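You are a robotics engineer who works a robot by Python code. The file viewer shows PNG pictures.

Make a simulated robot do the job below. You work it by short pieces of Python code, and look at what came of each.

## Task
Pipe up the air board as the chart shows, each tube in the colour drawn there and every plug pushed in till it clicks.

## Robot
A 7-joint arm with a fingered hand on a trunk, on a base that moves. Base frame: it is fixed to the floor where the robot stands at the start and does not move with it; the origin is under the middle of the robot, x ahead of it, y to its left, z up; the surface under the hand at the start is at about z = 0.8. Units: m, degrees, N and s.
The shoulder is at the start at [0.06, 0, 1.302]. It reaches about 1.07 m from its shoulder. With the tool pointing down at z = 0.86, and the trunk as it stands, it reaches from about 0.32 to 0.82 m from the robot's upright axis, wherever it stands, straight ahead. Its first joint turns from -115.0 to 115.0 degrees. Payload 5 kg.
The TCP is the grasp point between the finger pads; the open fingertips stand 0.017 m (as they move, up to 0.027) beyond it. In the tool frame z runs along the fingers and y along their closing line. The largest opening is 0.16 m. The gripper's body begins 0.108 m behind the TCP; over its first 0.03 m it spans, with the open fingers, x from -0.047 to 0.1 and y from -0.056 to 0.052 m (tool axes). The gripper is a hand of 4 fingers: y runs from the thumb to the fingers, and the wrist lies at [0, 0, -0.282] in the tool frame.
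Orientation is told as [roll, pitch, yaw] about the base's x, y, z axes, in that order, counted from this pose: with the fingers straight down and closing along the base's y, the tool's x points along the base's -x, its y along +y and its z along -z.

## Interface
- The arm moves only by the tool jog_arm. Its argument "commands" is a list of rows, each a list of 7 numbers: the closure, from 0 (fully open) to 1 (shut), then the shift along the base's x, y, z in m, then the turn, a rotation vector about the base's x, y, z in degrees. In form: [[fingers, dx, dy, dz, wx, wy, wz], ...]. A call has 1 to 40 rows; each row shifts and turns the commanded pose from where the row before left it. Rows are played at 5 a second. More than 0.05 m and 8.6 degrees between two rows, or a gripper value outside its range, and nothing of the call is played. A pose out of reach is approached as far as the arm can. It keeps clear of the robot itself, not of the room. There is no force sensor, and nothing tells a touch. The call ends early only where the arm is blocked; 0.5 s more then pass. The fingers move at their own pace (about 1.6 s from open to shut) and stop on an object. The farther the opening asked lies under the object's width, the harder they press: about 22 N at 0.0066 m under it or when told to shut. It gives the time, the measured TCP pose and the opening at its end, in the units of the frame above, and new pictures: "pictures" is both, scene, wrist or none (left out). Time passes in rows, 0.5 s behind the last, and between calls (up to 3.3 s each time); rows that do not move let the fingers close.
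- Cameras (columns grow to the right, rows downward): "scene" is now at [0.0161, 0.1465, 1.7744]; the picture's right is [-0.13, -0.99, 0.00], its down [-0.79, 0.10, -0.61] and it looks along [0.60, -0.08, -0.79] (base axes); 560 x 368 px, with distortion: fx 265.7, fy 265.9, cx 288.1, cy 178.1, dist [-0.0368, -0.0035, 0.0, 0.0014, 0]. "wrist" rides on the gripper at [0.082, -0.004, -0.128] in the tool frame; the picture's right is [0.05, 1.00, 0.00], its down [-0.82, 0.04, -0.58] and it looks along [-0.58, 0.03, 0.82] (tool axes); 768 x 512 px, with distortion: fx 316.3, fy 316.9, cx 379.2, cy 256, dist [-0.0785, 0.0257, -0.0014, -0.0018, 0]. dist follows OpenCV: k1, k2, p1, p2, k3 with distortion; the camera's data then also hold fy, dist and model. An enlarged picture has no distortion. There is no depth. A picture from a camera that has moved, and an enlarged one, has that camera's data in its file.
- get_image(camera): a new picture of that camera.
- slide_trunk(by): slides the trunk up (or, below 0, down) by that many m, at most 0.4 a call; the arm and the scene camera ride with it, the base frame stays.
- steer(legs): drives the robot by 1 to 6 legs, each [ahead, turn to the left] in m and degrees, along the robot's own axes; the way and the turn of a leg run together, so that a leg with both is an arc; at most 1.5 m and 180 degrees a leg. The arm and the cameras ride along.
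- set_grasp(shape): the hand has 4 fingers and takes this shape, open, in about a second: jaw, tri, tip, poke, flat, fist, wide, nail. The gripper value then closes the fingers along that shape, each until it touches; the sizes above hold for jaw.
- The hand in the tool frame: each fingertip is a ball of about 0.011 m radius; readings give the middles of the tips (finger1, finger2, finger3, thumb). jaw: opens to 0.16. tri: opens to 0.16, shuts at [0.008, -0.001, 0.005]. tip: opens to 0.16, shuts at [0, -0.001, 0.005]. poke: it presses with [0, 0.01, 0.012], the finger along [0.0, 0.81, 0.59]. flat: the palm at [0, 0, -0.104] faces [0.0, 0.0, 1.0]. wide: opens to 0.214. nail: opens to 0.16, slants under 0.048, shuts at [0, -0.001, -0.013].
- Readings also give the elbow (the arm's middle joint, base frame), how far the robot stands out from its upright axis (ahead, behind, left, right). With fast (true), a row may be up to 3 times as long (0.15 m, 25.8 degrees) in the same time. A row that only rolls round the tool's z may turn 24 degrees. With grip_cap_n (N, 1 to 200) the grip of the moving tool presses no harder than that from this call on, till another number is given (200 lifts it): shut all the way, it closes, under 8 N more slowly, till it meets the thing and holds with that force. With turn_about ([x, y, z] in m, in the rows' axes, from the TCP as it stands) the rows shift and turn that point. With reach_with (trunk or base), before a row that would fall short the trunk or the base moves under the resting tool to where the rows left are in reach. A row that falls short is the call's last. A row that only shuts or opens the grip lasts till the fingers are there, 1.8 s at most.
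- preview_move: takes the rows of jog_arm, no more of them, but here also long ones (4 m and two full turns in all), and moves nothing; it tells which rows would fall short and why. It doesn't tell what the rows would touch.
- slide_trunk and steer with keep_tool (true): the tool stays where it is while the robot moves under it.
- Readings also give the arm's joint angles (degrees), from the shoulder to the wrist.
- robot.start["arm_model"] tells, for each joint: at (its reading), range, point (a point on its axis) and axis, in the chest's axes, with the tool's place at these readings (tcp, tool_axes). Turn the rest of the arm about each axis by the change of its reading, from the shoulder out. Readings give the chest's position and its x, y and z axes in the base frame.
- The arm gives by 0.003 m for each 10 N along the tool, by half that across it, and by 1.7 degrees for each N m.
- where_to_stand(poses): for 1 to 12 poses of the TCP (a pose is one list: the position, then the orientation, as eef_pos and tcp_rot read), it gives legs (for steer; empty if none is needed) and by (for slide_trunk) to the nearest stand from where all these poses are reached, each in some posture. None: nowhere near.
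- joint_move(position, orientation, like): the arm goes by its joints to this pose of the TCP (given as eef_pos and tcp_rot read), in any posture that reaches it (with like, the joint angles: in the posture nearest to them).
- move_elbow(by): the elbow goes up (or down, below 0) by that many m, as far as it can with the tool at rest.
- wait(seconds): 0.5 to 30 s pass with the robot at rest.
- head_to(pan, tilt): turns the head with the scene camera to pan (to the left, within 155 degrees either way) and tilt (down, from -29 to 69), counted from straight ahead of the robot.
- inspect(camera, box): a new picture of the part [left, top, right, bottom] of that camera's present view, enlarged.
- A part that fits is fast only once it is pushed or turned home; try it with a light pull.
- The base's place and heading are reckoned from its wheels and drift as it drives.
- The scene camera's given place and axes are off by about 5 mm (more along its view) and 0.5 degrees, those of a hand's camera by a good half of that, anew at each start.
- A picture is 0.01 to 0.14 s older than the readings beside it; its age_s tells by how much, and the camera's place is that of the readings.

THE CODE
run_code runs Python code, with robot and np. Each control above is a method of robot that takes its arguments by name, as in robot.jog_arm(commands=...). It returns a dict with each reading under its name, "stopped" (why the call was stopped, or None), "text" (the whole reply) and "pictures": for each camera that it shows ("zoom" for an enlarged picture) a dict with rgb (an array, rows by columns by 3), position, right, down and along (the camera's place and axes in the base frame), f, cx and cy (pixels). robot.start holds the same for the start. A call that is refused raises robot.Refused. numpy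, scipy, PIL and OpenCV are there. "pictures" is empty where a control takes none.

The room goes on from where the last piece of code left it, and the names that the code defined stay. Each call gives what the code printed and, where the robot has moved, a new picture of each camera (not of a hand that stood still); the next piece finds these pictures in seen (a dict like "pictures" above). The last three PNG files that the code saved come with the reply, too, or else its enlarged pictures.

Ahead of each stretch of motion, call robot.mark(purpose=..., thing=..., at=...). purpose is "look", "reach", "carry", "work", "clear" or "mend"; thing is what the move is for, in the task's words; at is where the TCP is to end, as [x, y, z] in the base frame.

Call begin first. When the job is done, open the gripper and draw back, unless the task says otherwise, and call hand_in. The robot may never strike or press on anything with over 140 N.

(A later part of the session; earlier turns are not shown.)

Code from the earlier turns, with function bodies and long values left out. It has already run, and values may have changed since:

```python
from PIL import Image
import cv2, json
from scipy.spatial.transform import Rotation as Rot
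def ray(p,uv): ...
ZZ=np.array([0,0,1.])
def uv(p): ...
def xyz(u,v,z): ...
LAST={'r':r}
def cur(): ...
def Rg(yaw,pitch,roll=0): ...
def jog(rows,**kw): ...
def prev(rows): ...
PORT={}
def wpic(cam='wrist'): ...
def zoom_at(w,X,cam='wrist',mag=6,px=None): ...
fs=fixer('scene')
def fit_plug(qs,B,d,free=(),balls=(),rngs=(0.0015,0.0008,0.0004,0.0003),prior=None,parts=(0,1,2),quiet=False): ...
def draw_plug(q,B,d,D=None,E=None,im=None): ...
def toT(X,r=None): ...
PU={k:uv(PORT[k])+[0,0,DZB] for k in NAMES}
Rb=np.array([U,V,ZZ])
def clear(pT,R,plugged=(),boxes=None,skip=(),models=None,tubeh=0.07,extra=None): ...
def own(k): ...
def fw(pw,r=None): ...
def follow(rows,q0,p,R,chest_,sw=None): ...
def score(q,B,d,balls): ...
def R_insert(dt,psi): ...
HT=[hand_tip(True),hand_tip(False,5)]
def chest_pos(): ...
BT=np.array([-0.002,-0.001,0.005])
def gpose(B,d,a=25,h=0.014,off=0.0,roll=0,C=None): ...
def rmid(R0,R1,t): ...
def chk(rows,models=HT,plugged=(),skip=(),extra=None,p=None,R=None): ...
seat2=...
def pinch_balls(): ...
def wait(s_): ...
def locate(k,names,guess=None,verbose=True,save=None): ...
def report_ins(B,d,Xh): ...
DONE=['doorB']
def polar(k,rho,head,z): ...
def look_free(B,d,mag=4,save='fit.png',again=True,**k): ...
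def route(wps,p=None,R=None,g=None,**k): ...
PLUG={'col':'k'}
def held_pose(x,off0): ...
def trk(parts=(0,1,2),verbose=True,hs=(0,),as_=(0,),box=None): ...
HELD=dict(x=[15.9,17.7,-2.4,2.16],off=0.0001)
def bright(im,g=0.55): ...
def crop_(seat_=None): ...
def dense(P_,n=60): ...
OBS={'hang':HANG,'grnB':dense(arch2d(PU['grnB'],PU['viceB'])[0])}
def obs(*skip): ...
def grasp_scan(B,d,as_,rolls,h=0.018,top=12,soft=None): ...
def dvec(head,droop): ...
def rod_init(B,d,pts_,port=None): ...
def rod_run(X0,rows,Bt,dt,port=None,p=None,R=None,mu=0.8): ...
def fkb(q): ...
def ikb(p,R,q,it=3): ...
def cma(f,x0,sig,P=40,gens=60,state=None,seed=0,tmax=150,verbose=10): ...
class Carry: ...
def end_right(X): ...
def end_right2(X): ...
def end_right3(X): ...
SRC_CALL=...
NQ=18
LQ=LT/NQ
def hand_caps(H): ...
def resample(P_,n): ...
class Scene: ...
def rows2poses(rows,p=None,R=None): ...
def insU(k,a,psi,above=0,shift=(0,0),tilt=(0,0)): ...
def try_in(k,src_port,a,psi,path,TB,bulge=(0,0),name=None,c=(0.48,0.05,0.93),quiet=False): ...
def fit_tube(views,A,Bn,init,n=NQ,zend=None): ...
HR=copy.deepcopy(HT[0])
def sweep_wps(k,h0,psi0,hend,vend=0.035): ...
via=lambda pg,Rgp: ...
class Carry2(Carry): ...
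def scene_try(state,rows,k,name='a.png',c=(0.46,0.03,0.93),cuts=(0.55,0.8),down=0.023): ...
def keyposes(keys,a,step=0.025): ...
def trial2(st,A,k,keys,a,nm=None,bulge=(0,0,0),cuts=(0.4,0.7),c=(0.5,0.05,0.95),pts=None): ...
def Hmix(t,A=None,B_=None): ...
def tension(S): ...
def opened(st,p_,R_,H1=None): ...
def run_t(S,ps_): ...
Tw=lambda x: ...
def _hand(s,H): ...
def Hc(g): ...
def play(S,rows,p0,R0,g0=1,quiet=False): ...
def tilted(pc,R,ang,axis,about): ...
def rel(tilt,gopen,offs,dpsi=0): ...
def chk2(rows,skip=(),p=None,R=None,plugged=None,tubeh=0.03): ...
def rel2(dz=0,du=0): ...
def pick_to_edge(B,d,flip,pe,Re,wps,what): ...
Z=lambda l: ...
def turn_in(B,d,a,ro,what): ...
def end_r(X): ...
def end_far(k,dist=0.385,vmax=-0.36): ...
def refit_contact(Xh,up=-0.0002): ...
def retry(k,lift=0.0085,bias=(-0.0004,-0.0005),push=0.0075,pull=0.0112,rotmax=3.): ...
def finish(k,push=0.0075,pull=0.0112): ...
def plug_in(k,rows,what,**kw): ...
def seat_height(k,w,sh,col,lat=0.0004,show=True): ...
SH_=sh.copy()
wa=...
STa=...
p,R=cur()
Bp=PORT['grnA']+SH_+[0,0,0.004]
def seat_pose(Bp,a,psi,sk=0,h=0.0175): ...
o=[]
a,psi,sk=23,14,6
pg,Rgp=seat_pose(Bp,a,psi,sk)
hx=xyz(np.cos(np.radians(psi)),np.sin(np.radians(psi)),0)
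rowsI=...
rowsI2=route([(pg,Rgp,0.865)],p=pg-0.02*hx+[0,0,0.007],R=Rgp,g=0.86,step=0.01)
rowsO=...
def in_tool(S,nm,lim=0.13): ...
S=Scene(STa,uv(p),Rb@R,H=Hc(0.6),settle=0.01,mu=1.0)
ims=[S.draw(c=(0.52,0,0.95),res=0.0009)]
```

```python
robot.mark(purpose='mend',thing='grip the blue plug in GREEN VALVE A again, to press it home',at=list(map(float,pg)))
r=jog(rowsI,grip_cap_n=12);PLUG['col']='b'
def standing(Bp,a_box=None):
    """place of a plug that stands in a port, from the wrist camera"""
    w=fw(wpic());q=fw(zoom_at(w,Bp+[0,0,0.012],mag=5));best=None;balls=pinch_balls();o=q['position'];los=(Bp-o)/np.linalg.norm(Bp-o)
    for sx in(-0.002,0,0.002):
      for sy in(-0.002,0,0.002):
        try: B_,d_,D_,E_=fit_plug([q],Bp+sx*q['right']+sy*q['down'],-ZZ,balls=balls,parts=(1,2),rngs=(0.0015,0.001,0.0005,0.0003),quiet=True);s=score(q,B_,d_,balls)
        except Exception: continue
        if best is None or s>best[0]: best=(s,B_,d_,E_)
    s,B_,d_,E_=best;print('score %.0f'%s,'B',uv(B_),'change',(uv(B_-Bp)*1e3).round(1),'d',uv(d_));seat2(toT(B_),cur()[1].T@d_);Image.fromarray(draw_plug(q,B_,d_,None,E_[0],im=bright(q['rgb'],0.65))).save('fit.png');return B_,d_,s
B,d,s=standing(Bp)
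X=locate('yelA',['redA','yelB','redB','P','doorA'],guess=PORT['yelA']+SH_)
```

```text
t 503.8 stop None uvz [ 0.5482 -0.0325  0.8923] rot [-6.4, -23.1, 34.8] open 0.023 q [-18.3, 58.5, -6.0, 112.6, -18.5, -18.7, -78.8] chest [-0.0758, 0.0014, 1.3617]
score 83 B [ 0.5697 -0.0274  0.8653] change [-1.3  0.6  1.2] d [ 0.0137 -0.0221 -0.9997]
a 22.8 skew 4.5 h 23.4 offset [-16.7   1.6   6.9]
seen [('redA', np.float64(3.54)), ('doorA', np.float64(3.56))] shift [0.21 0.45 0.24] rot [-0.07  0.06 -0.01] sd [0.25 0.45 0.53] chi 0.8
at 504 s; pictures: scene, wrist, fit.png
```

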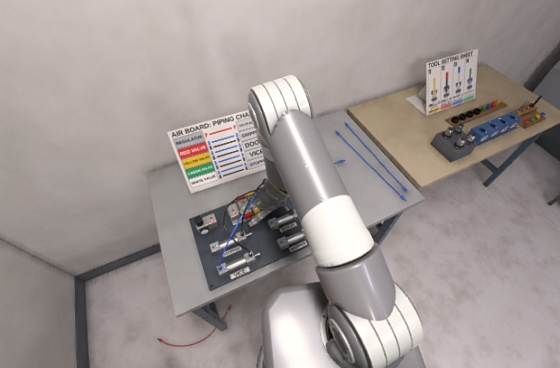

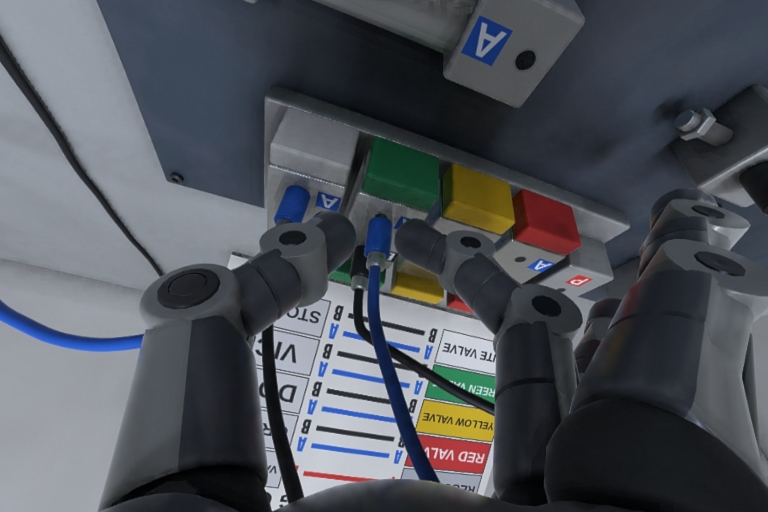

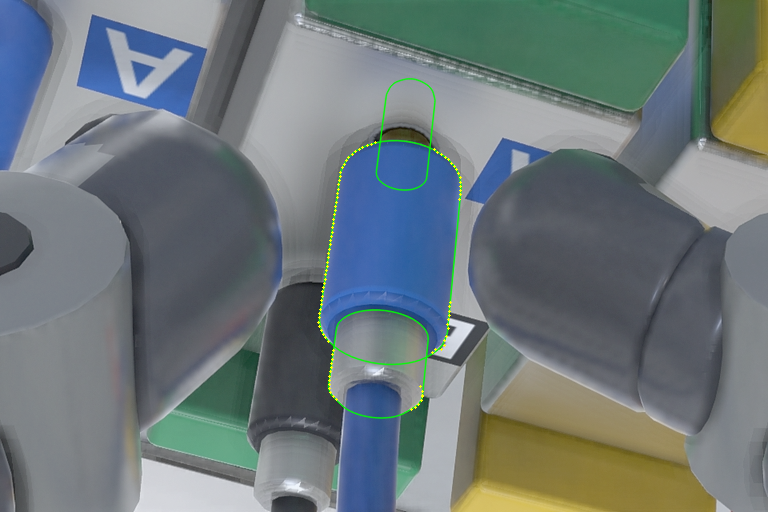

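```python
LAST['Xh']=PORT['grnA']+(X-PORT['yelA']);print(uv(LAST['Xh']))
Bp=np.r_[0.5*(B[:2]+LAST['Xh'][:2]),B[2]];pg,Rgp=seat_pose(Bp,a,psi,sk,h=0.0175)
r=jog(route([(pg,Rgp,0.865)],step=0.009),grip_cap_n=12)
B,d,s=standing(Bp)
Bt,dt=toT(B),cur()[1].T@d;hh=(Bt-BT)@dt;off=(Bt-hh*dt-BT)@np.cross([0,1,0],dt);print(hh,off)
if s>60 and abs(off)<0.0013 and abs(hh-0.0175)<0.0015:
    r=jog([[1,0,0,0,0,0,0]],grip_cap_n=22,pictures='wrist')
    HELD.clear();HELD.update(x=[hh*1e3-0.5,np.degrees(np.arctan2(dt[0],dt[2])),np.degrees(np.arcsin(dt[1])),1.5],off=off)
    trk(parts=(1,2),hs=(0,0.8));report_ins(HELD['B'],HELD['d'],LAST['Xh']);Image.fromarray(crop_()).save('b.png')
    print(finish('grnA'))
```

```text
[ 0.5697 -0.0279  0.8612]
t 505.1 stop None uvz [ 0.5643 -0.0289  0.8851] rot [-6.6, -22.7, 34.6] open 0.0231 q [-19.3, 60.0, -6.0, 109.1, -18.6, -15.9, -78.6] chest [-0.0759, 0.0013, 1.3617]
score 110 B [ 0.5685 -0.0273  0.8638] change [-1.2  0.3 -1.5] d [-0.0196 -0.0293 -0.9994]
a 24.3 skew 4.7 h 17.5 offset [-1.1  2.3  0.3]
0.017533661898020157 -0.0011188355445173749
t 506.8 stop None uvz [ 0.567  -0.0284  0.8851] rot [-6.6, -22.7, 34.6] open 0.0091 q [-19.1, 60.0, -5.9, 109.0, -18.7, -15.8, -78.7] chest [-0.0757, 0.0015, 1.3617]
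t 506.8 sc 46 n [40, 2] h 17.07 a 25.2 skew 3.0 y 2.81
tip-hole fwd 0.88 left 0.15 up -10.05 | tilt pin fwd -1.5 left -3.6 | gap 2.82
open 0.0097 z 0.8809 t 508.1 sc 43 n [39, 11] h 16.24 a 25.4 skew 2.5 y 3.04
tip-hole fwd 1.05 left -0.16 up -14.20 | tilt pin fwd -1.3 left -4.1 | gap -1.33
open 0.0091 z 0.8817 t 509.4 sc 54 n [44, 17] h 17.54 a 25.4 skew 2.8 y 3.05
tip-hole fwd 0.97 left -0.07 up -14.08 | tilt pin fwd -1.8 left -3.9 | gap -1.22
pull: plug moved 0.12 mm, hand rose 1.45 mm
True
at 509 s; pictures: scene, wrist, b.png, fit.png
```

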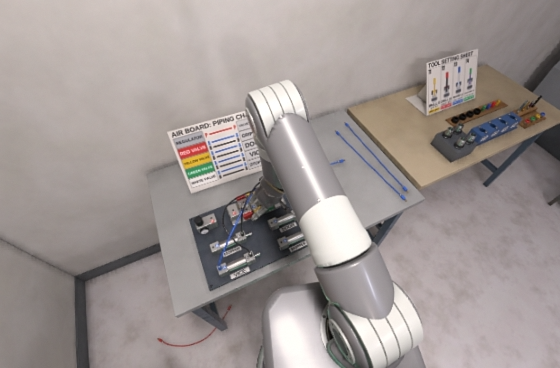

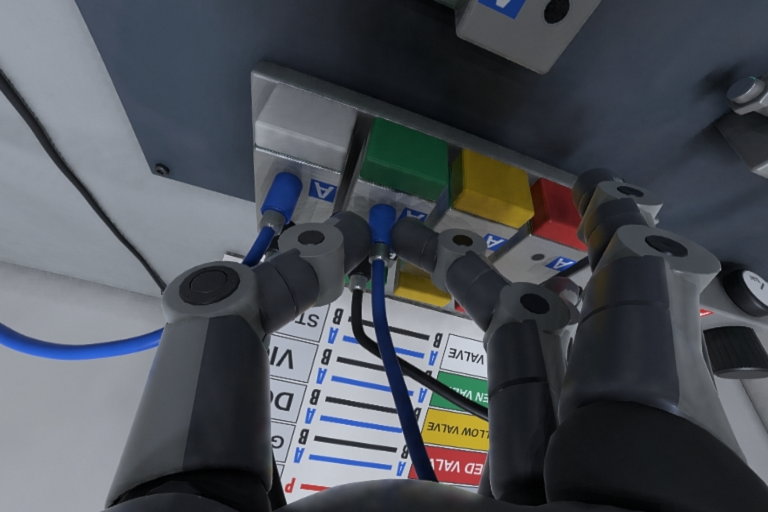

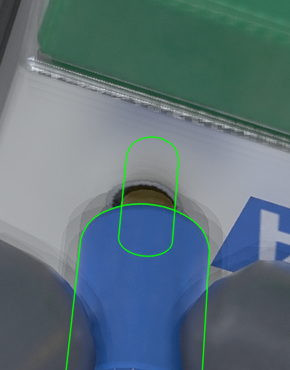

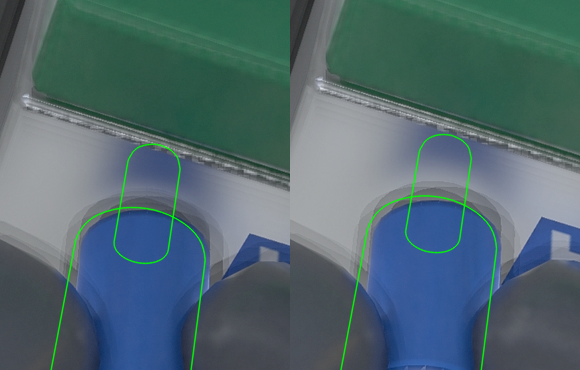

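```python
p,R=cur();pc=pg+[0,0,-0.0075-0.00282+0.0112];print((pc-p)*1e3)
p1=p-0.062*hx+xyz(0,-0.025,0.014)
rowsO=[[0.86,0,0,-0.004,0,0,0]]+route([(p-0.026*hx+[0,0,0.006],R,0.86),(p1,R,0.84),(xyz(0.485,-0.10,0.935),R,0.8)],g=0.86,step=0.022);chk2(rowsO,skip=own('grnA'));chk(rowsO[1:],extra=OBS['hang'],skip=own('grnA'))
robot.mark(purpose='clear',thing='let go of the blue plug in GREEN VALVE A',at=list(map(float,xyz(0.485,-0.10,0.935))))
r=jog(rowsO,grip_cap_n=12)
ws=fs(wpic('scene'));qs=fs(robot.inspect(camera='scene',box=[185,140,365,258])['pictures']['zoom']);Image.fromarray(cv2.resize(bright(qs['rgb'],0.9),None,fx=1.7,fy=1.7,interpolation=cv2.INTER_CUBIC)).save('a.png')
```

```text
[-1.6597  1.8748  5.7219]
 rigid -1 1 9 18 30 32 28 34 41 ('thumb', 'plug whtA')
10 16 19 13 13 26 26 28 ('f3', 'valves')
t 511.7 stop None uvz [ 0.4841 -0.0999  0.9348] rot [-6.7, -22.8, 34.5] open 0.0316 q [-9.4, 49.9, -6.8, 124.4, -23.9, -23.1, -80.9] chest [-0.0753, 0.0012, 1.3611]
at 512 s; pictures: scene, wrist, a.png
```

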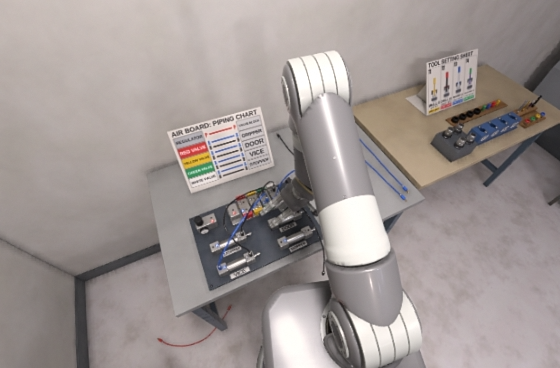

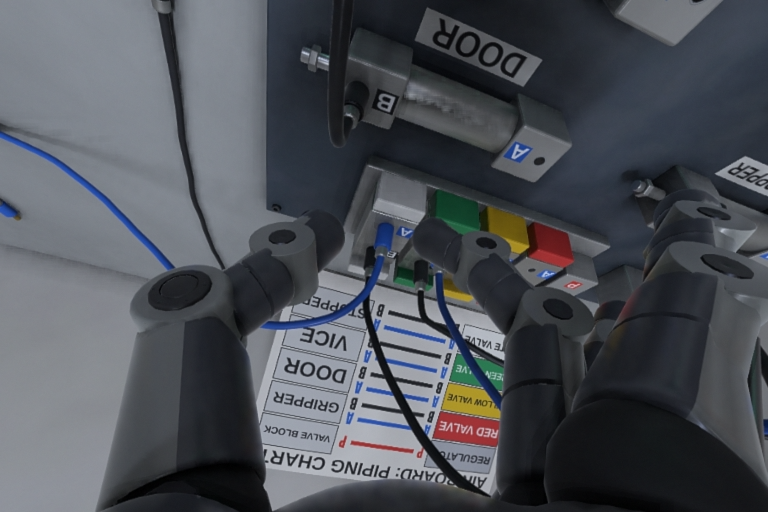

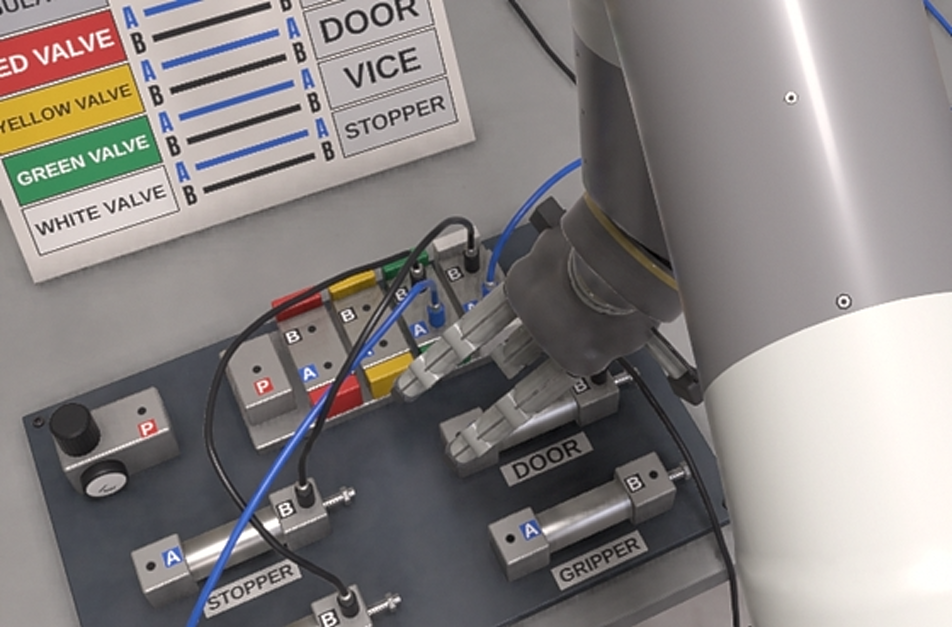

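```python
w=fw(wpic());p,R=cur();q0=LAST['r']['joint angles']
wa=fit_tube([(qs,Z([(492,275),(500,240),(520,205),(550,178),(578,162)])),(w,[(378,275),(360,298),(320,320),(270,326),(168,264),(130,222),(90,186),(50,158),(5,137)])],'whtA',None,wa,zend=0.81);print(wa[4:14].round(3))
Xr=wa[10];o=[]
for psi in(68,76,84):
    for lu in(0,12,24):
        for lv in(-15,0,15):
            Rr=Rb.T@Rot.from_rotvec([lv,-lu,0],degrees=True).as_matrix()@Rb@Rg(18+psi,0);pr=xyz(*Xr)+0.03*Rr[:,2]
            rows=route([(xyz(0.52,-0.18,0.985),rmid(R,Rr,0.45),0.7),(pr-0.085*Rr[:,2],Rr,0.6),(pr,Rr,0.6)],step=0.035);F=follow(rows,q0,p,R,chest_pos())
            c=clear(uv(pr),Rr,DONE,models=[Hc(0.6)],extra=dense(wa));print(psi,lu,lv,F[-1].round(0),'min j7 %.0f'%F[:,6].min(),'%.0f %s'%(c[0]*1e3,c[1]))
```

```text
fit cost 6.0
[[ 0.6   -0.139  0.952]
 [ 0.608 -0.163  0.95 ]
 [ 0.614 -0.187  0.943]
 [ 0.619 -0.21   0.933]
 [ 0.623 -0.232  0.921]
 [ 0.627 -0.253  0.907]
 [ 0.631 -0.274  0.893]
 [ 0.634 -0.295  0.879]
 [ 0.637 -0.317  0.866]
 [ 0.64  -0.339  0.854]]
68 0 -15 [  12.   81.   23.   60.  -68.   55. -160.    1.] min j7 -160 7 f3
68 0 0 [  28.   93.   56.   52.  -90.   72. -172.    0.] min j7 -172 12 thumb
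68 0 15 [  29.  101.   70.   37.  -90.   85. -172.    0.] min j7 -172 12 thumb
68 12 -15 [  12.   74.   16.   74.  -69.   31. -140.    1.] min j7 -140 12 f3
68 12 0 [  30.   83.   40.   68.  -70.   43. -164.    1.] min j7 -164 15 thumb
68 12 15 [  41.  101.   71.   57.  -90.   67. -172.    0.] min j7 -172 15 thumb
68 24 -15 [  -6.   72.  -13.   83.  -61.   -5. -106.    1.] min j7 -107 8 f3
68 24 0 [  34.   80.   37.   78.  -77.   22. -146.    1.] min j7 -146 15 f3
68 24 15 [  14.   76.    0.   69. -119.  -38.  -44.    1.] min j7 -82 17 thumb
76 0 -15 [  13.   81.   24.   60.  -70.   55. -168.    1.] min j7 -168 11 f3
76 0 0 [  28.   93.   56.   52.  -90.   73. -172.    0.] min j7 -172 15 thumb
76 0 15 [  29.  101.   70.   37.  -90.   85. -172.    0.] min j7 -172 16 thumb
76 12 -15 [  13.   75.   18.   74.  -71.   32. -147.    1.] min j7 -147 18 f3
76 12 0 [  30.   83.   40.   68.  -71.   43. -172.    1.] min j7 -172 17 thumb
76 12 15 [  41.  101.   71.   57.  -90.   67. -172.    0.] min j7 -172 17 thumb
76 24 -15 [  -7.   72.  -15.   83.  -65.   -6. -109.    1.] min j7 -110 8 f3
76 24 0 [   5.   72.   -6.   78. -111.  -19.  -66.    1.] min j7 -89 16 f1
76 24 15 [  14.   76.   -1.   69. -117.  -39.  -53.    1.] min j7 -83 17 f1
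84 0 -15 [  19.   85.   38.   60.  -88.   63. -172.    0.] min j7 -172 17 f3
84 0 0 [  28.   93.   56.   52.  -90.   73. -172.    0.] min j7 -172 17 thumb
84 0 15 [  29.  101.   70.   37.  -90.   85. -172.    0.] min j7 -172 18 thumb
84 12 -15 [  14.   75.   19.   74.  -73.   33. -155.    1.] min j7 -155 20 thumb
84 12 0 [  36.   89.   54.   68.  -90.   53. -172.    0.] min j7 -172 19 thumb
84 12 15 [  41.  101.   71.   57.  -90.   67. -172.    0.] min j7 -172 19 thumb
84 24 -15 [  -9.   73.  -17.   83.  -68.   -8. -111.    1.] min j7 -114 9 f3
84 24 0 [   5.   72.   -6.   78. -109.  -20.  -74.    1.] min j7 -90 16 f1
84 24 15 [  13.   76.   -2.   69. -115.  -39.  -62.    1.] min j7 -84 13 f1
at 512 s; pictures: none, as the robot has not moved
```

```python
def lean(psi,lu=0,lv=0): return Rb.T@Rot.from_rotvec([lv,-lu,0],degrees=True).as_matrix()@Rb@Rg(18+psi,0)
Rr=lean(74,12,-12);pr=xyz(*Xr)+0.03*Rr[:,2]
rowsA_=route([(xyz(0.52,-0.18,0.99),rmid(R,Rr,0.45),0.7),(pr-0.085*Rr[:,2],Rr,0.6),(pr,Rr,0.6)],step=0.035)
k='whtA';sw_=[(polar(k,0.21,-92,0.95),lean(62,9,-9),1),(polar(k,0.205,-130,1.035),lean(40,3,-4),1),(polar(k,0.205,-168,1.04),lean(15),1),(polar(k,0.23,-193,0.98),lean(3),1),(xyz(0.305,0.022,0.875),lean(0),1)]
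rowsS=route(sw_,p=pr,R=Rr,g=1,step=0.04)
c1=chk(rowsA_,plugged=DONE,extra=np.vstack([obs(),dense(wa)]));c2=chk(rowsS,plugged=DONE,extra=obs(),p=pr,R=Rr)
print(follow(rowsA_+rowsS,q0,p,R,chest_pos()).round(0)[::3]);t=prev(rowsA_+rowsS)
STa['whtA']=('whtA',None,wa);S=Scene(STa,uv(pr),Rb@Rr,H=HR,settle=0.1);ps_=rows2poses(rowsS,pr,Rr);n=len(ps_);S.run(ps_[:n//2],rest=0.002);im0=S.draw(c=(0.45,-0.08,0.9),res=0.0016);S.run(ps_[n//2:]);print(S.plug('whtA'));Image.fromarray(np.vstack([im0,S.draw(c=(0.45,-0.08,0.9),res=0.0016)])).save('a.png')
if 'every row' in t and c2>0.005:
    robot.mark(purpose='reach',thing='free end of the blue tube from WHITE VALVE A',at=list(map(float,pr)));r=jog(rowsA_,grip_cap_n=10)
```

```text
19 30 42 29 27 31 29 28 33 18 0 5 10 ('f2', 'tube')
37 62 69 58 60 71 84 95 107 107 104 89 76 62 41 19 19 23 ('f3', 'plug viceB')
[[  -8.   48.   -6.  124.  -29.  -20.  -82.    1.]
 [  12.   45.   11.  116.  -60.    5.  -94.    1.]
 [  20.   52.   22.  103.  -68.   24. -122.    1.]
 [  19.   65.   24.   84.  -70.   35. -149.    1.]
 [  17.   76.   23.   73.  -71.   34. -150.    1.]
 [  24.   63.   25.   88.  -67.   34. -145.    1.]
 [  31.   49.   29.  105.  -60.   36. -136.    1.]
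 [  33.   39.   30.  120.  -51.   34. -119.    1.]
 [  21.   33.   27.  132.  -46.   26.  -88.    1.]
 [  -8.   41.    7.  135.  -49.    8.  -51.    1.]
 [ -32.   56.  -10.  134.  -39.  -14.  -37.    1.]]
31 rows: every row is in reach
fingertips at the last pose, as now bent (base frame): [[0.216, 0.225, 0.892], [0.275, 0.142, 0.871], [0.273, 0.244, 0.892], [0.292, 0.089, 0.872]]
 hinge 0 0 0 0 0 0 0 0 0 0
 other 0 0 0 0 0 0 0 0 0 0
 force dN 0 0 2 5 4 4 4 1 2 13
 hinge 0 0 0 0 0 0 0 0 0 0
 other 0 0 0 0 0 0 0 0 0 0
 force dN 2 16 2 4 7 11 14 2 9 3
(array([0.2259, 0.0442, 0.7316]), array([-0.3156,  0.0875, -0.9448]))
t 514.7 stop None uvz [ 0.636  -0.2796  0.8641] rot [-14.5, 8.2, 91.1] open 0.0624 q [16.6, 75.6, 22.0, 72.3, -69.0, 34.2, -152.0] chest [-0.0755, 0.001, 1.3612]
at 515 s; pictures: scene, wrist, a.png
```

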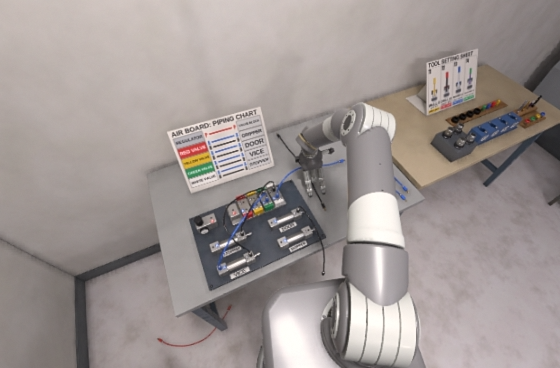

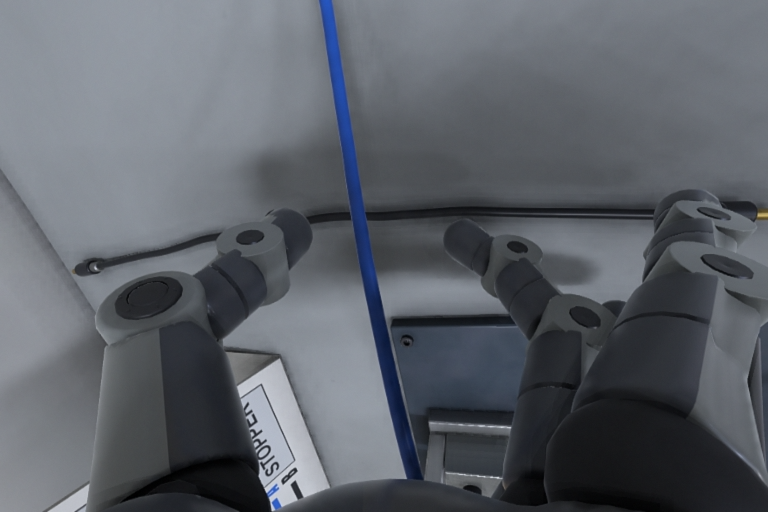

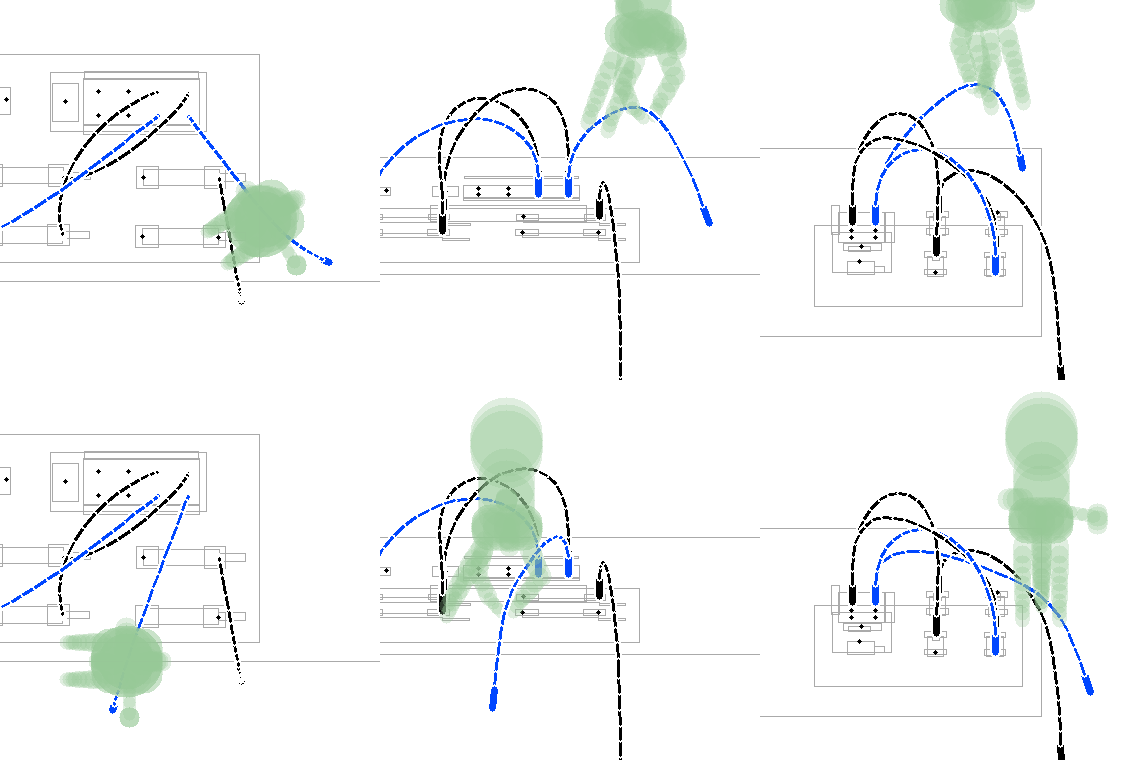

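```python
robot.mark(purpose='carry',thing='free end of the blue tube from WHITE VALVE A, over the front edge for an end-on grip',at=list(map(float,sw_[-1][0])))
r=jog([[1,0,0,0,0,0,0]],grip_cap_n=10)
if r['opening']<0.004:
    r=jog(route(sw_,step=0.04),grip_cap_n=10)
    w0=fw(wpic());Image.fromarray(bright(w0['rgb'],0.75)).save('b.png')
    pv=xyz(0.222,0.035,0.76);Rv=lean(0,-2,6);p,R=cur()
    rows=[[0.7,0,0,0,0,0,0]]+route([(xyz(0.255,0.03,0.86),lean(0),0.65),(pv,Rv,0.65)],g=0.7,step=0.03);t=prev(rows);c=chk(rows,plugged=DONE)
    if 'every row' in t and c>0.003 and not r['stopped']:
        robot.mark(purpose='reach',thing='second plug of the blue tube, end-on grip',at=list(map(float,xyz(0.25,0.03,0.70))))
        jog(rows,grip_cap_n=10);wait(1.0)
```

```text
t 517.4 stop None uvz [ 0.6359 -0.2793  0.8643] rot [-14.6, 8.2, 91.1] open 0.0001 q [16.6, 75.5, 22.0, 72.4, -69.1, 34.1, -151.8] chest [-0.0755, 0.0011, 1.3612]
t 521.5 stop None uvz [0.306  0.0216 0.8752] rot [-0.1, 0.1, 17.9] open 0.0001 q [-28.8, 55.0, -7.3, 133.6, -33.0, -11.7, -44.9] chest [-0.0753, 0.001, 1.3612]
8 rows: every row is in reach
fingertips at the last pose, as now bent (base frame): [[0.142, 0.184, 0.767], [0.198, 0.109, 0.756], [0.199, 0.202, 0.766], [0.203, 0.092, 0.756]]
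22 32 52 44 38 38 38 38 ('f3', 'viceB')
t 525.4 stop None uvz [0.2205 0.0363 0.762 ] rot [5.8, 1.9, 17.9] open 0.056 q [-31.4, 77.6, -8.6, 129.8, -21.4, -34.6, -42.7] chest [-0.0758, 0.0015, 1.3612]
at 526 s; pictures: scene, wrist, b.png
```

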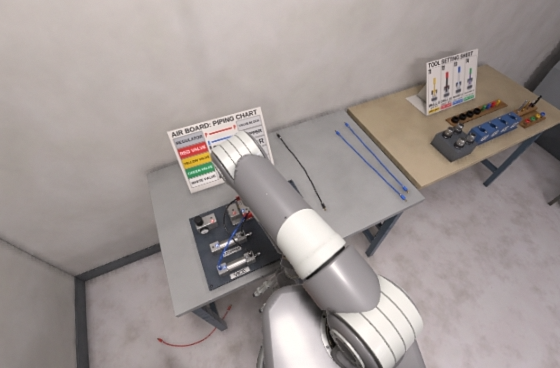

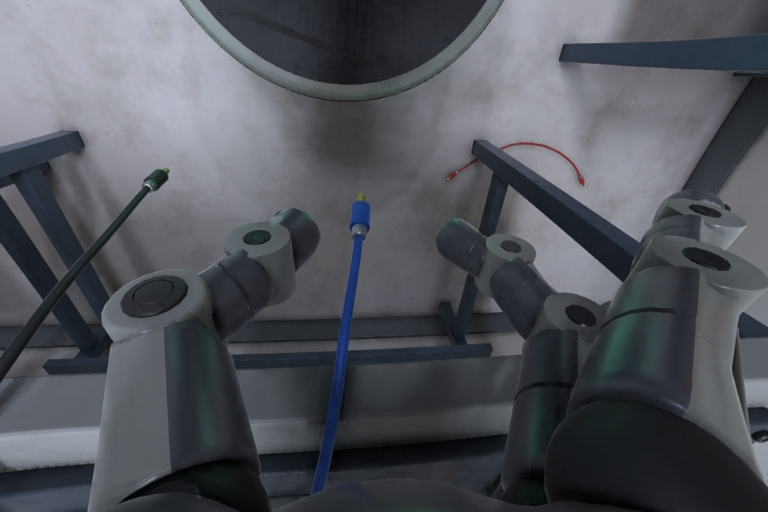

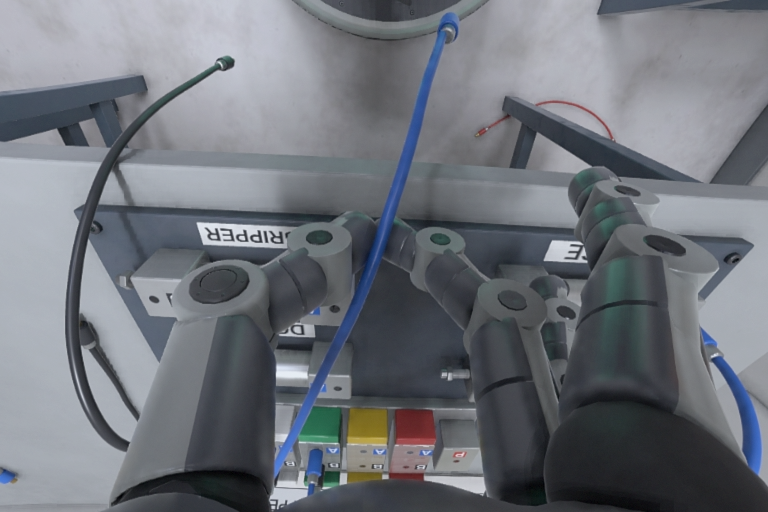

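```python
w=fw(wpic());o,rr=ray(w,np.array([362,202.]));rr=rr/np.linalg.norm(rr);B=o+rr*0.225
B,d,q,s=look_free(B,dvec(-15,70),mag=5,cone=25);Bg,dg=B,d
grasp_scan(B,d,(18,22,26,30),range(0,36,5),top=12)
for psi in(-40,-25,-10,5,20):
    print(psi,['%.0f %s %s'%(c[0]*1e3,c[1],c[2]) for c in [clear(*(lambda x:(x[0],Rb.T@x[1]))(insU('stopA',a,psi)),DONE,skip=own('stopA'),models=HT,tubeh=0.03) for a in(20,28)]])
```

```text
score 114 B [0.2459 0.0346 0.6735] yaw 1.7 droop 71.1
(np.float64(31.6), 30, 30, 'palm', 'table', 'psi 11', 'tilt 16')
(np.float64(30.5), 30, 25, 'f3', 'table', 'psi 7', 'tilt 15')
(np.float64(28.2), 30, 35, 'palm', 'table', 'psi 16', 'tilt 18')
(np.float64(26.2), 26, 25, 'f3', 'table', 'psi 7', 'tilt 12')
(np.float64(25.8), 30, 20, 'f3', 'table', 'psi 2', 'tilt 14')
(np.float64(23.3), 26, 30, 'palm', 'table', 'psi 12', 'tilt 13')
(np.float64(21.6), 26, 20, 'f3', 'table', 'psi 2', 'tilt 10')
(np.float64(20.7), 30, 15, 'f3', 'table', 'psi -3', 'tilt 13')
(np.float64(20.1), 26, 35, 'palm', 'table', 'psi 16', 'tilt 15')
(np.float64(17.7), 22, 25, 'palm', 'table', 'psi 7', 'tilt 9')
(np.float64(17.2), 22, 20, 'f3', 'table', 'psi 3', 'tilt 8')
(np.float64(16.0), 26, 15, 'f3', 'table', 'psi -2', 'tilt 9')
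-40 ['18 f3 reg', '22 f3 reg']
-25 ['38 f3 reg', '41 f3 reg']
-10 ['43 thumb plate', '43 thumb plate']
5 ['43 thumb plate', '43 f1 plate']
20 ['38 f1 plug viceA', '29 f1 plug viceA']
at 526 s; pictures: fit.png
```

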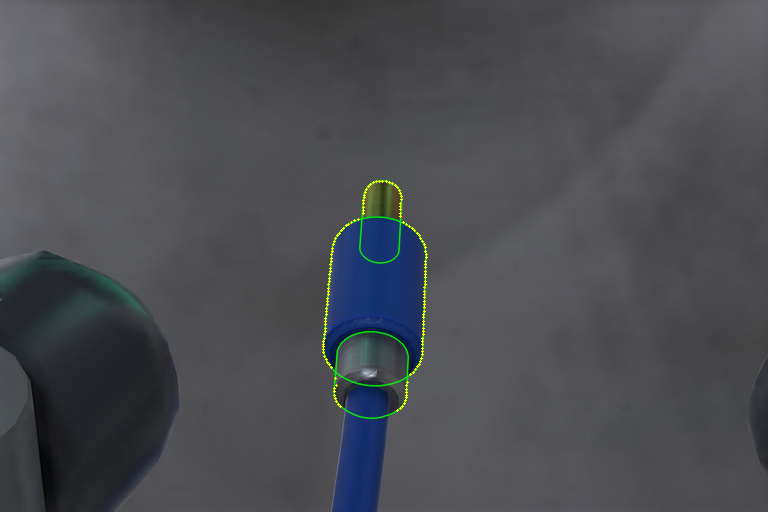

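```python
SRC_CALL=SRC_CALL.replace("*1e3*s.wsoft/len(s.mus)","*1e3*s.wcross/len(s.mus)");ns={};exec(SRC_CALL,globals(),ns);Carry.__call__=ns['__call__'];Carry.wcross=1.
def nominal(B,d,a,ro):
    pg,Rgp=gpose(B,d,a,h=0.0175,roll=ro);Bt_,dt_=Rgp.T@(B-pg),Rgp.T@d;p,R=cur();q=follow(route([(pg,Rgp,1)]),LAST['r']['joint angles'],p,R,chest_pos())[-1][:7];return dict(p=pg,R=Rgp,Bt=Bt_,dt=dt_,q0=q)
def cam_view(S,k,size=(384,256)):
    """sketch of what the wrist camera would see of the tubes and the port"""
    p_=S.d.body('hand').xpos;R_=S.d.body('hand').xmat.reshape(3,3);o=p_+R_@[0.082,-0.004,-0.128];A=R_@np.array([[0.05,1,0],[-0.82,0.04,-0.58],[-0.58,0.03,0.82]]).T;im=np.full((size[1],size[0],3),235,np.uint8);f=158
    def px(X): c=(X-o)@A;return (int(np.clip(c[0]/max(c[2],0.005)*f+190,-3000,3000)),int(np.clip(c[1]/max(c[2],0.005)*f+128,-3000,3000))),c[2]
    it=[]
    for a,b,r_ in S.caps[:12]: it.append((p_+R_@a,p_+R_@b,r_,(150,190,150)))
    for nm,(A_,Bn,P_) in S.tubes.items():
        Q=np.vstack([PU[A_],dense(S.pts(nm),40),S.plug(nm)[0]]);it+=[(Q[i],Q[i+1],0.003 if 0<i<len(Q)-2 else 0.007,(230,0,0) if Bn=='held' else (0,70,255) if nm[-1]=='A' else (0,0,0)) for i in range(len(Q)-1)]
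    for j in PU:
        c,z=px(PU[j])
        if z>0.02: cv2.circle(im,c,3,(255,0,255) if j==k else (90,90,90),-1)
    for a,b,r_,col in sorted(it,key=lambda x:-px(x[0])[1]):
        (c0,z0),(c1,z1)=px(a),px(b)
        if min(z0,z1)>0.008: cv2.line(im,c0,c1,col,max(1,min(200,int(2*r_*f/(0.5*z0+0.5*z1)))))
    cv2.rectangle(im,(150,78),(230,131),(255,150,0),1);return im
def scene_try(state,CY,x,name='a.png',c=(0.46,0.08,0.95),cuts=(0.55,0.8),mu=0.8):
    rows=CY.rows(x);S=Scene(state,uv(CY.p),Rb@CY.R,CY.Bt if CY.port else None,CY.dt,settle=0.1,mu=mu);n=len(rows);ps_=rows2poses(rows+[[1,0,0,0,0,0,0]]*2+[[1,0,0,-CY.hover/3,0,0,0]]*3,CY.p,CY.R);ims=[];o=[]
    for i,(p_,R_) in enumerate(ps_):
        S.go(p_,R_);o.append(S.read()[:2]+(max(list(tension(S).values())+[0]),))
        if i in[int(n*t) for t in cuts]: ims.append(S.draw(c=c,res=0.0012))
        if i==n+1: v0=cam_view(S,CY.k)
    S.rest(0.5);o.append(S.read()[:2]+(max(list(tension(S).values())+[0]),));ims.append(S.draw(c=c,res=0.0012));ims.append(np.hstack([v0,cam_view(S,CY.k),np.full((256,372,3),255,np.uint8)]))
    o=np.array(o);I=lambda a:' '.join('%d'%round(v) for v in a);print(' hinge',I(o[:,0]));print(' other',I(o[:,1]));print(' tension dN',I(o[:,2]*10));Image.fromarray(np.vstack(ims)).save(name);return S
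def hang_state(st,nm,A,B,d,N):
    P=PU[A];E=uv(B);hd=(E-P)*[1,1,0];L=np.linalg.norm(hd);hd/=L;t_e=(P[0]-0.305)/-hd[0]
    pts=np.array([P+[0,0,0.03],P+0.02*hd+[0,0,0.075],P+0.3*t_e*hd+[0,0,0.09],P+0.7*t_e*hd+[0,0,0.035],P+t_e*hd+[0,0,0.807-P[2]],uv(B-0.06*d),uv(B-0.03*d)])
    S=Scene(dict(st,**{nm:(A,'held',pts)}),uv(N['p']),Rb@N['R'],N['Bt'],N['dt'],settle=0.15,mu=1.0);s2=dict(st,**{nm:(A,'held',S.pts(nm))})
    return s2,rod_init(uv(B),Rb@d,S.pts(nm)[::-1][1:-2],port=A)[0]
N=nominal(B,d,21,20);STc={k:v for k,v in STa.items() if k!='whtA'};ST1,X0=hang_state(STc,'whtA','whtA',B,d,N)
CY=Carry2('stopA',X0,30,-10,K=4,port='whtA',psir=(-20,-2),soft=obs(),wsoft=1.,**N);CY.wcross=0;CY.gates=((19,np.array([0.43,0.17,1.06]),0.035),)
x0=CY.line([(0.27,0.02,0.87,10,30,10),(0.35,0.04,1.04,20,40,25),(0.44,0.17,1.07,40,25,10),(0.48,0.25,0.97,20,5,-10)])
SS=cma(CY,x0,CY.sig*0.4,P=28,gens=100,tmax=120);xs=SS['best'][1];CY.show(xs,'b.png');S2=scene_try(ST1,CY,xs)
```

```text
10 8.44 10.13 s 0.76 | 20 7.93 8.48 s 0.52 | 30 7.53 8.09 s 0.50 | 40 7.39 7.64 s 0.49 | 50 7.26 7.41 s 0.32 | 60 7.14 7.32 s 0.35 | 70 7.07 7.15 s 0.23 | 80 7.03 7.07 s 0.16 | 90 7.01 7.03 s 0.11 | 100 7.00 7.01 s 0.08 | {'rate': 0.0, 'len': 5.2, 'joints': 0.0, 'rigid': 0.0, 'soft': 0.2, 'hinge': 0.0, 'other': 1.6, 'hand': 0.0, 'cross': 0.0, 'end': 0.0, 'psi': 0.0}
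hinge 4 3 2 1 1 0 0 -1 -1 -1 -1 -1 0 0 0 1 1 1 1 2 2 3 3 3 4 4 4 4 4 4 4 4 4 4
other -2 -2 -1 -1 -1 -1 -1 -1 -1 -1 -1 -1 -1 -1 -1 -2 -2 -3 -3 -4 -4 -5 -5 -6 -6 -6 -7 -7 -8 -8 -7 -7 -7 -7
rigid 18 17 17 16 18 19 21 33 50 50 47 50 50 50 50 50 50 50 50 50 50 50 50 50 50 50 50 38 20 11
soft 35 35 35 35 35 35 35 35 35 35 32 30 35 35 35 31 28 29 31 33 34 33 28 24 19 12 5 1 10 17
tube-hand 26 22 19 16 13 11 9 7 6 6 6 6 7 9 10 11 13 15 17 19 22 25 28 30 30 30 31 31 31 31
tube-tube 46 45 42 40 38 36 33 31 28 26 24 23 23 23 23 23 22 22 21 20 17 13 6 2 10 14 19 22 20 16 5 5 5 5
q min [ -71.   37.  -22.  111. -104.  -46.  -44.] max [-11.  86.   6. 129. -20.  -4.  41.] end [-71.  61. -22. 111. -32.  -4.  -2.] psi -9 length 0.63 end [ 0.569 -0.076  0.859]
[[ 0.27  0.07  0.8  17.08 24.17 12.45]
 [ 0.35  0.11  0.93 24.04 23.64  8.61]
 [ 0.41  0.15  1.03 33.29 21.26  4.62]
 [ 0.44  0.23  0.99 26.09  8.47 -9.67]]
cost 7.0
 hinge 166 166 166 166 166 166 166 166 166 166 166 166 166 166 166 166 166 166 166 166 166 166 166 166 166 166 166 166 166 166 166 166 166 166 166 166
 other -60 -60 -60 -60 -60 -60 -60 -60 -60 -60 -60 -60 -60 -60 -60 -60 -60 -60 -60 -60 -60 -60 -60 -60 -60 -60 -60 -60 -60 -60 -60 -60 -60 -60 -60 -60
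 tension dN 57531555 57531555 57531555 57531555 57531555 57531555 57531555 57531555 57531555 57531555 57531555 57531555 57531555 57531555 57531555 57531555 57531555 57531555 57531555 57531555 57531555 57531555 57531555 57531555 57531555 57531555 57531555 57531555 57531555 57531555 57531555 57531555 57531555 57531555 57531555 57531555
at 526 s; pictures: b.png, a.png
```

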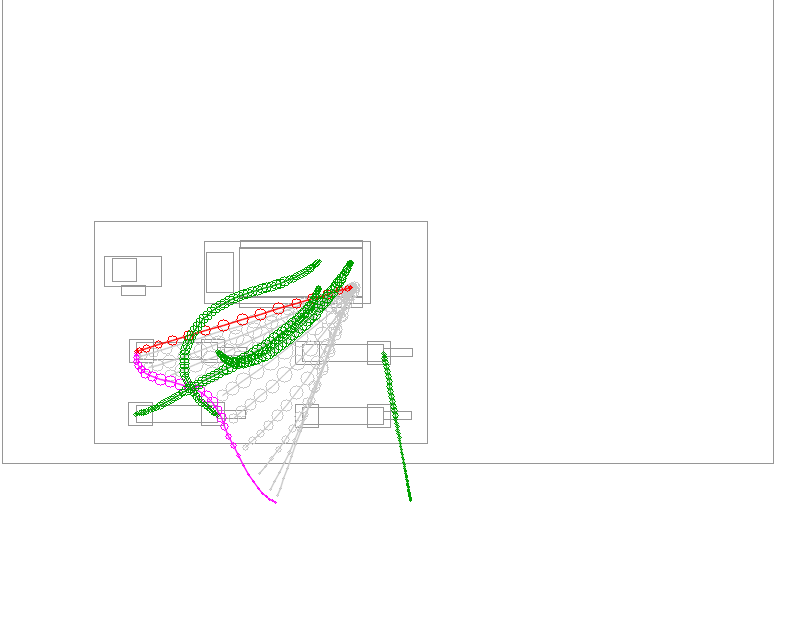

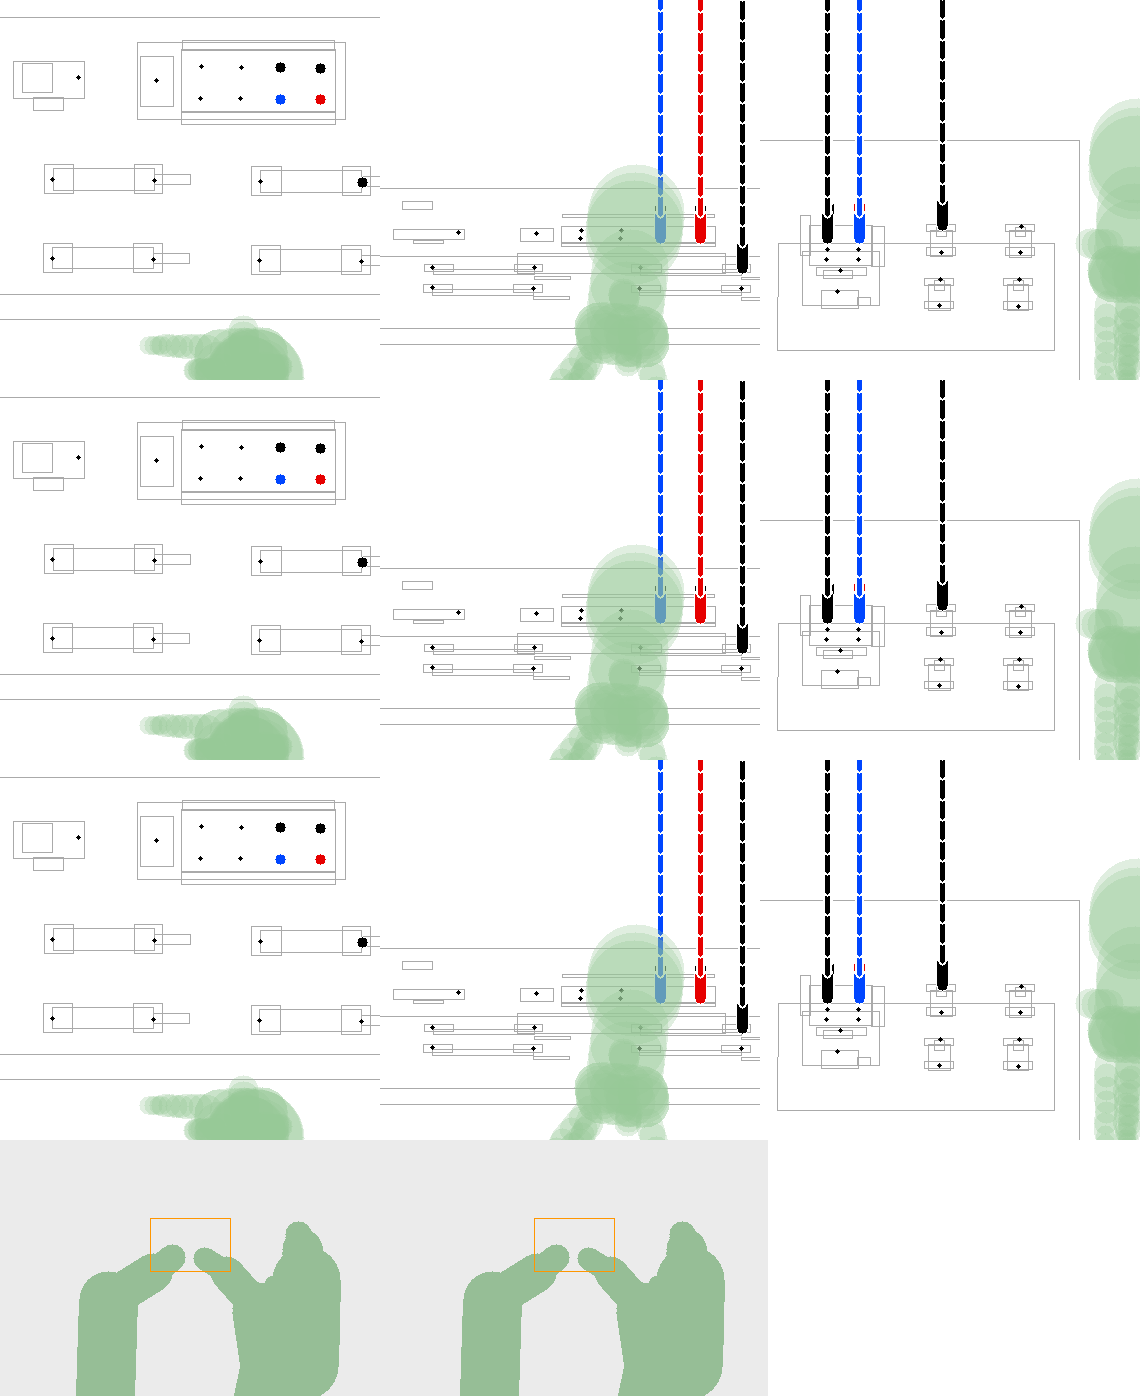

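```python
def fabrik(Q,a,b,it=200):
    Q=Q.copy()
    for _ in range(it):
        Q[-1]=b
        for i in range(len(Q)-2,-1,-1): v=Q[i]-Q[i+1];Q[i]=Q[i+1]+v/np.linalg.norm(v)*LQ
        Q[0]=a
        for i in range(1,len(Q)): v=Q[i]-Q[i-1];Q[i]=Q[i-1]+v/np.linalg.norm(v)*LQ
        if np.linalg.norm(Q[-1]-b)<2e-5: break
    return Q
def hang_state(st,nm,A,B,d,N=None):
    P=PU[A];E=uv(B);hd=(E-P)*[1,1,0];L=np.linalg.norm(hd);hd/=L;t_e=(P[0]-0.305)/-hd[0]
    pts=np.array([P+0.02*hd+[0,0,0.075],P+0.3*t_e*hd+[0,0,0.09],P+0.7*t_e*hd+[0,0,0.045],P+t_e*hd+[0,0,0.815-P[2]],uv(B-0.07*d)])
    X0=rod_init(uv(B),Rb@d,pts[::-1],port=A)[0];Q=fabrik(resample(X0[1:-1][::-1],NQ),P+[0,0,0.03],uv(B-0.03*d));return dict(st,**{nm:(A,'held',Q)}),X0
ST1,X0=hang_state(STc,'whtA','whtA',B,d);CY.X0=X0;CY.show(xs,'b.png');S2=scene_try(ST1,CY,xs)
```

```text
{'rate': 0.0, 'len': 5.2, 'joints': 0.0, 'rigid': 0.0, 'soft': 0.2, 'hinge': 0.0, 'other': 1.6, 'hand': 0.0, 'cross': 0.0, 'end': 0.0, 'psi': 0.0}
hinge 4 3 2 1 1 0 0 -1 -1 -1 -1 -1 0 0 0 1 1 1 1 2 2 3 3 3 4 4 4 4 4 4 4 4 4 4
other -2 -2 -1 -1 -1 -1 -1 -1 -1 -1 -1 -1 -1 -1 -1 -2 -2 -3 -3 -4 -4 -5 -5 -6 -6 -6 -7 -7 -8 -8 -7 -7 -7 -7
rigid 18 17 17 16 18 19 21 33 50 50 47 50 50 50 50 50 50 50 50 50 50 50 50 50 50 50 50 38 20 11
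soft 35 35 35 35 35 35 35 35 35 35 32 30 35 35 35 31 28 29 31 33 34 33 28 24 19 12 5 1 10 17
tube-hand 26 22 19 16 13 11 9 7 6 6 6 6 7 9 10 11 13 15 17 19 22 25 28 30 30 30 31 31 31 31
tube-tube 46 45 42 40 38 36 33 31 28 26 24 23 23 23 23 23 22 22 21 20 17 13 6 2 10 14 19 22 20 16 5 5 5 5
q min [ -71.   37.  -22.  111. -104.  -46.  -44.] max [-11.  86.   6. 129. -20.  -4.  41.] end [-71.  61. -22. 111. -32.  -4.  -2.] psi -9 length 0.63 end [ 0.569 -0.076  0.859]
[[ 0.27  0.07  0.8  17.08 24.17 12.45]
 [ 0.35  0.11  0.93 24.04 23.64  8.61]
 [ 0.41  0.15  1.03 33.29 21.26  4.62]
 [ 0.44  0.23  0.99 26.09  8.47 -9.67]]
cost 7.0
 hinge 2 3 2 2 1 0 0 0 -1 -1 -1 0 0 0 0 1 1 1 2 2 2 3 3 4 3 3 3 3 2 2 2 2 2 3 3 3
 other -2 -2 -1 -1 -1 -1 0 0 0 0 0 0 0 -1 -1 -2 -2 -3 -3 -4 -4 -5 -5 -6 -7 -8 -8 -9 -11 -11 -11 -11 -11 -11 -11 -11
 tension dN 2 2 2 2 2 2 2 2 2 2 2 2 2 2 2 2 2 2 2 2 2 2 2 2 3 2 5 7 3 3 3 2 2 3 3 3
at 526 s; pictures: b.png, a.png
```

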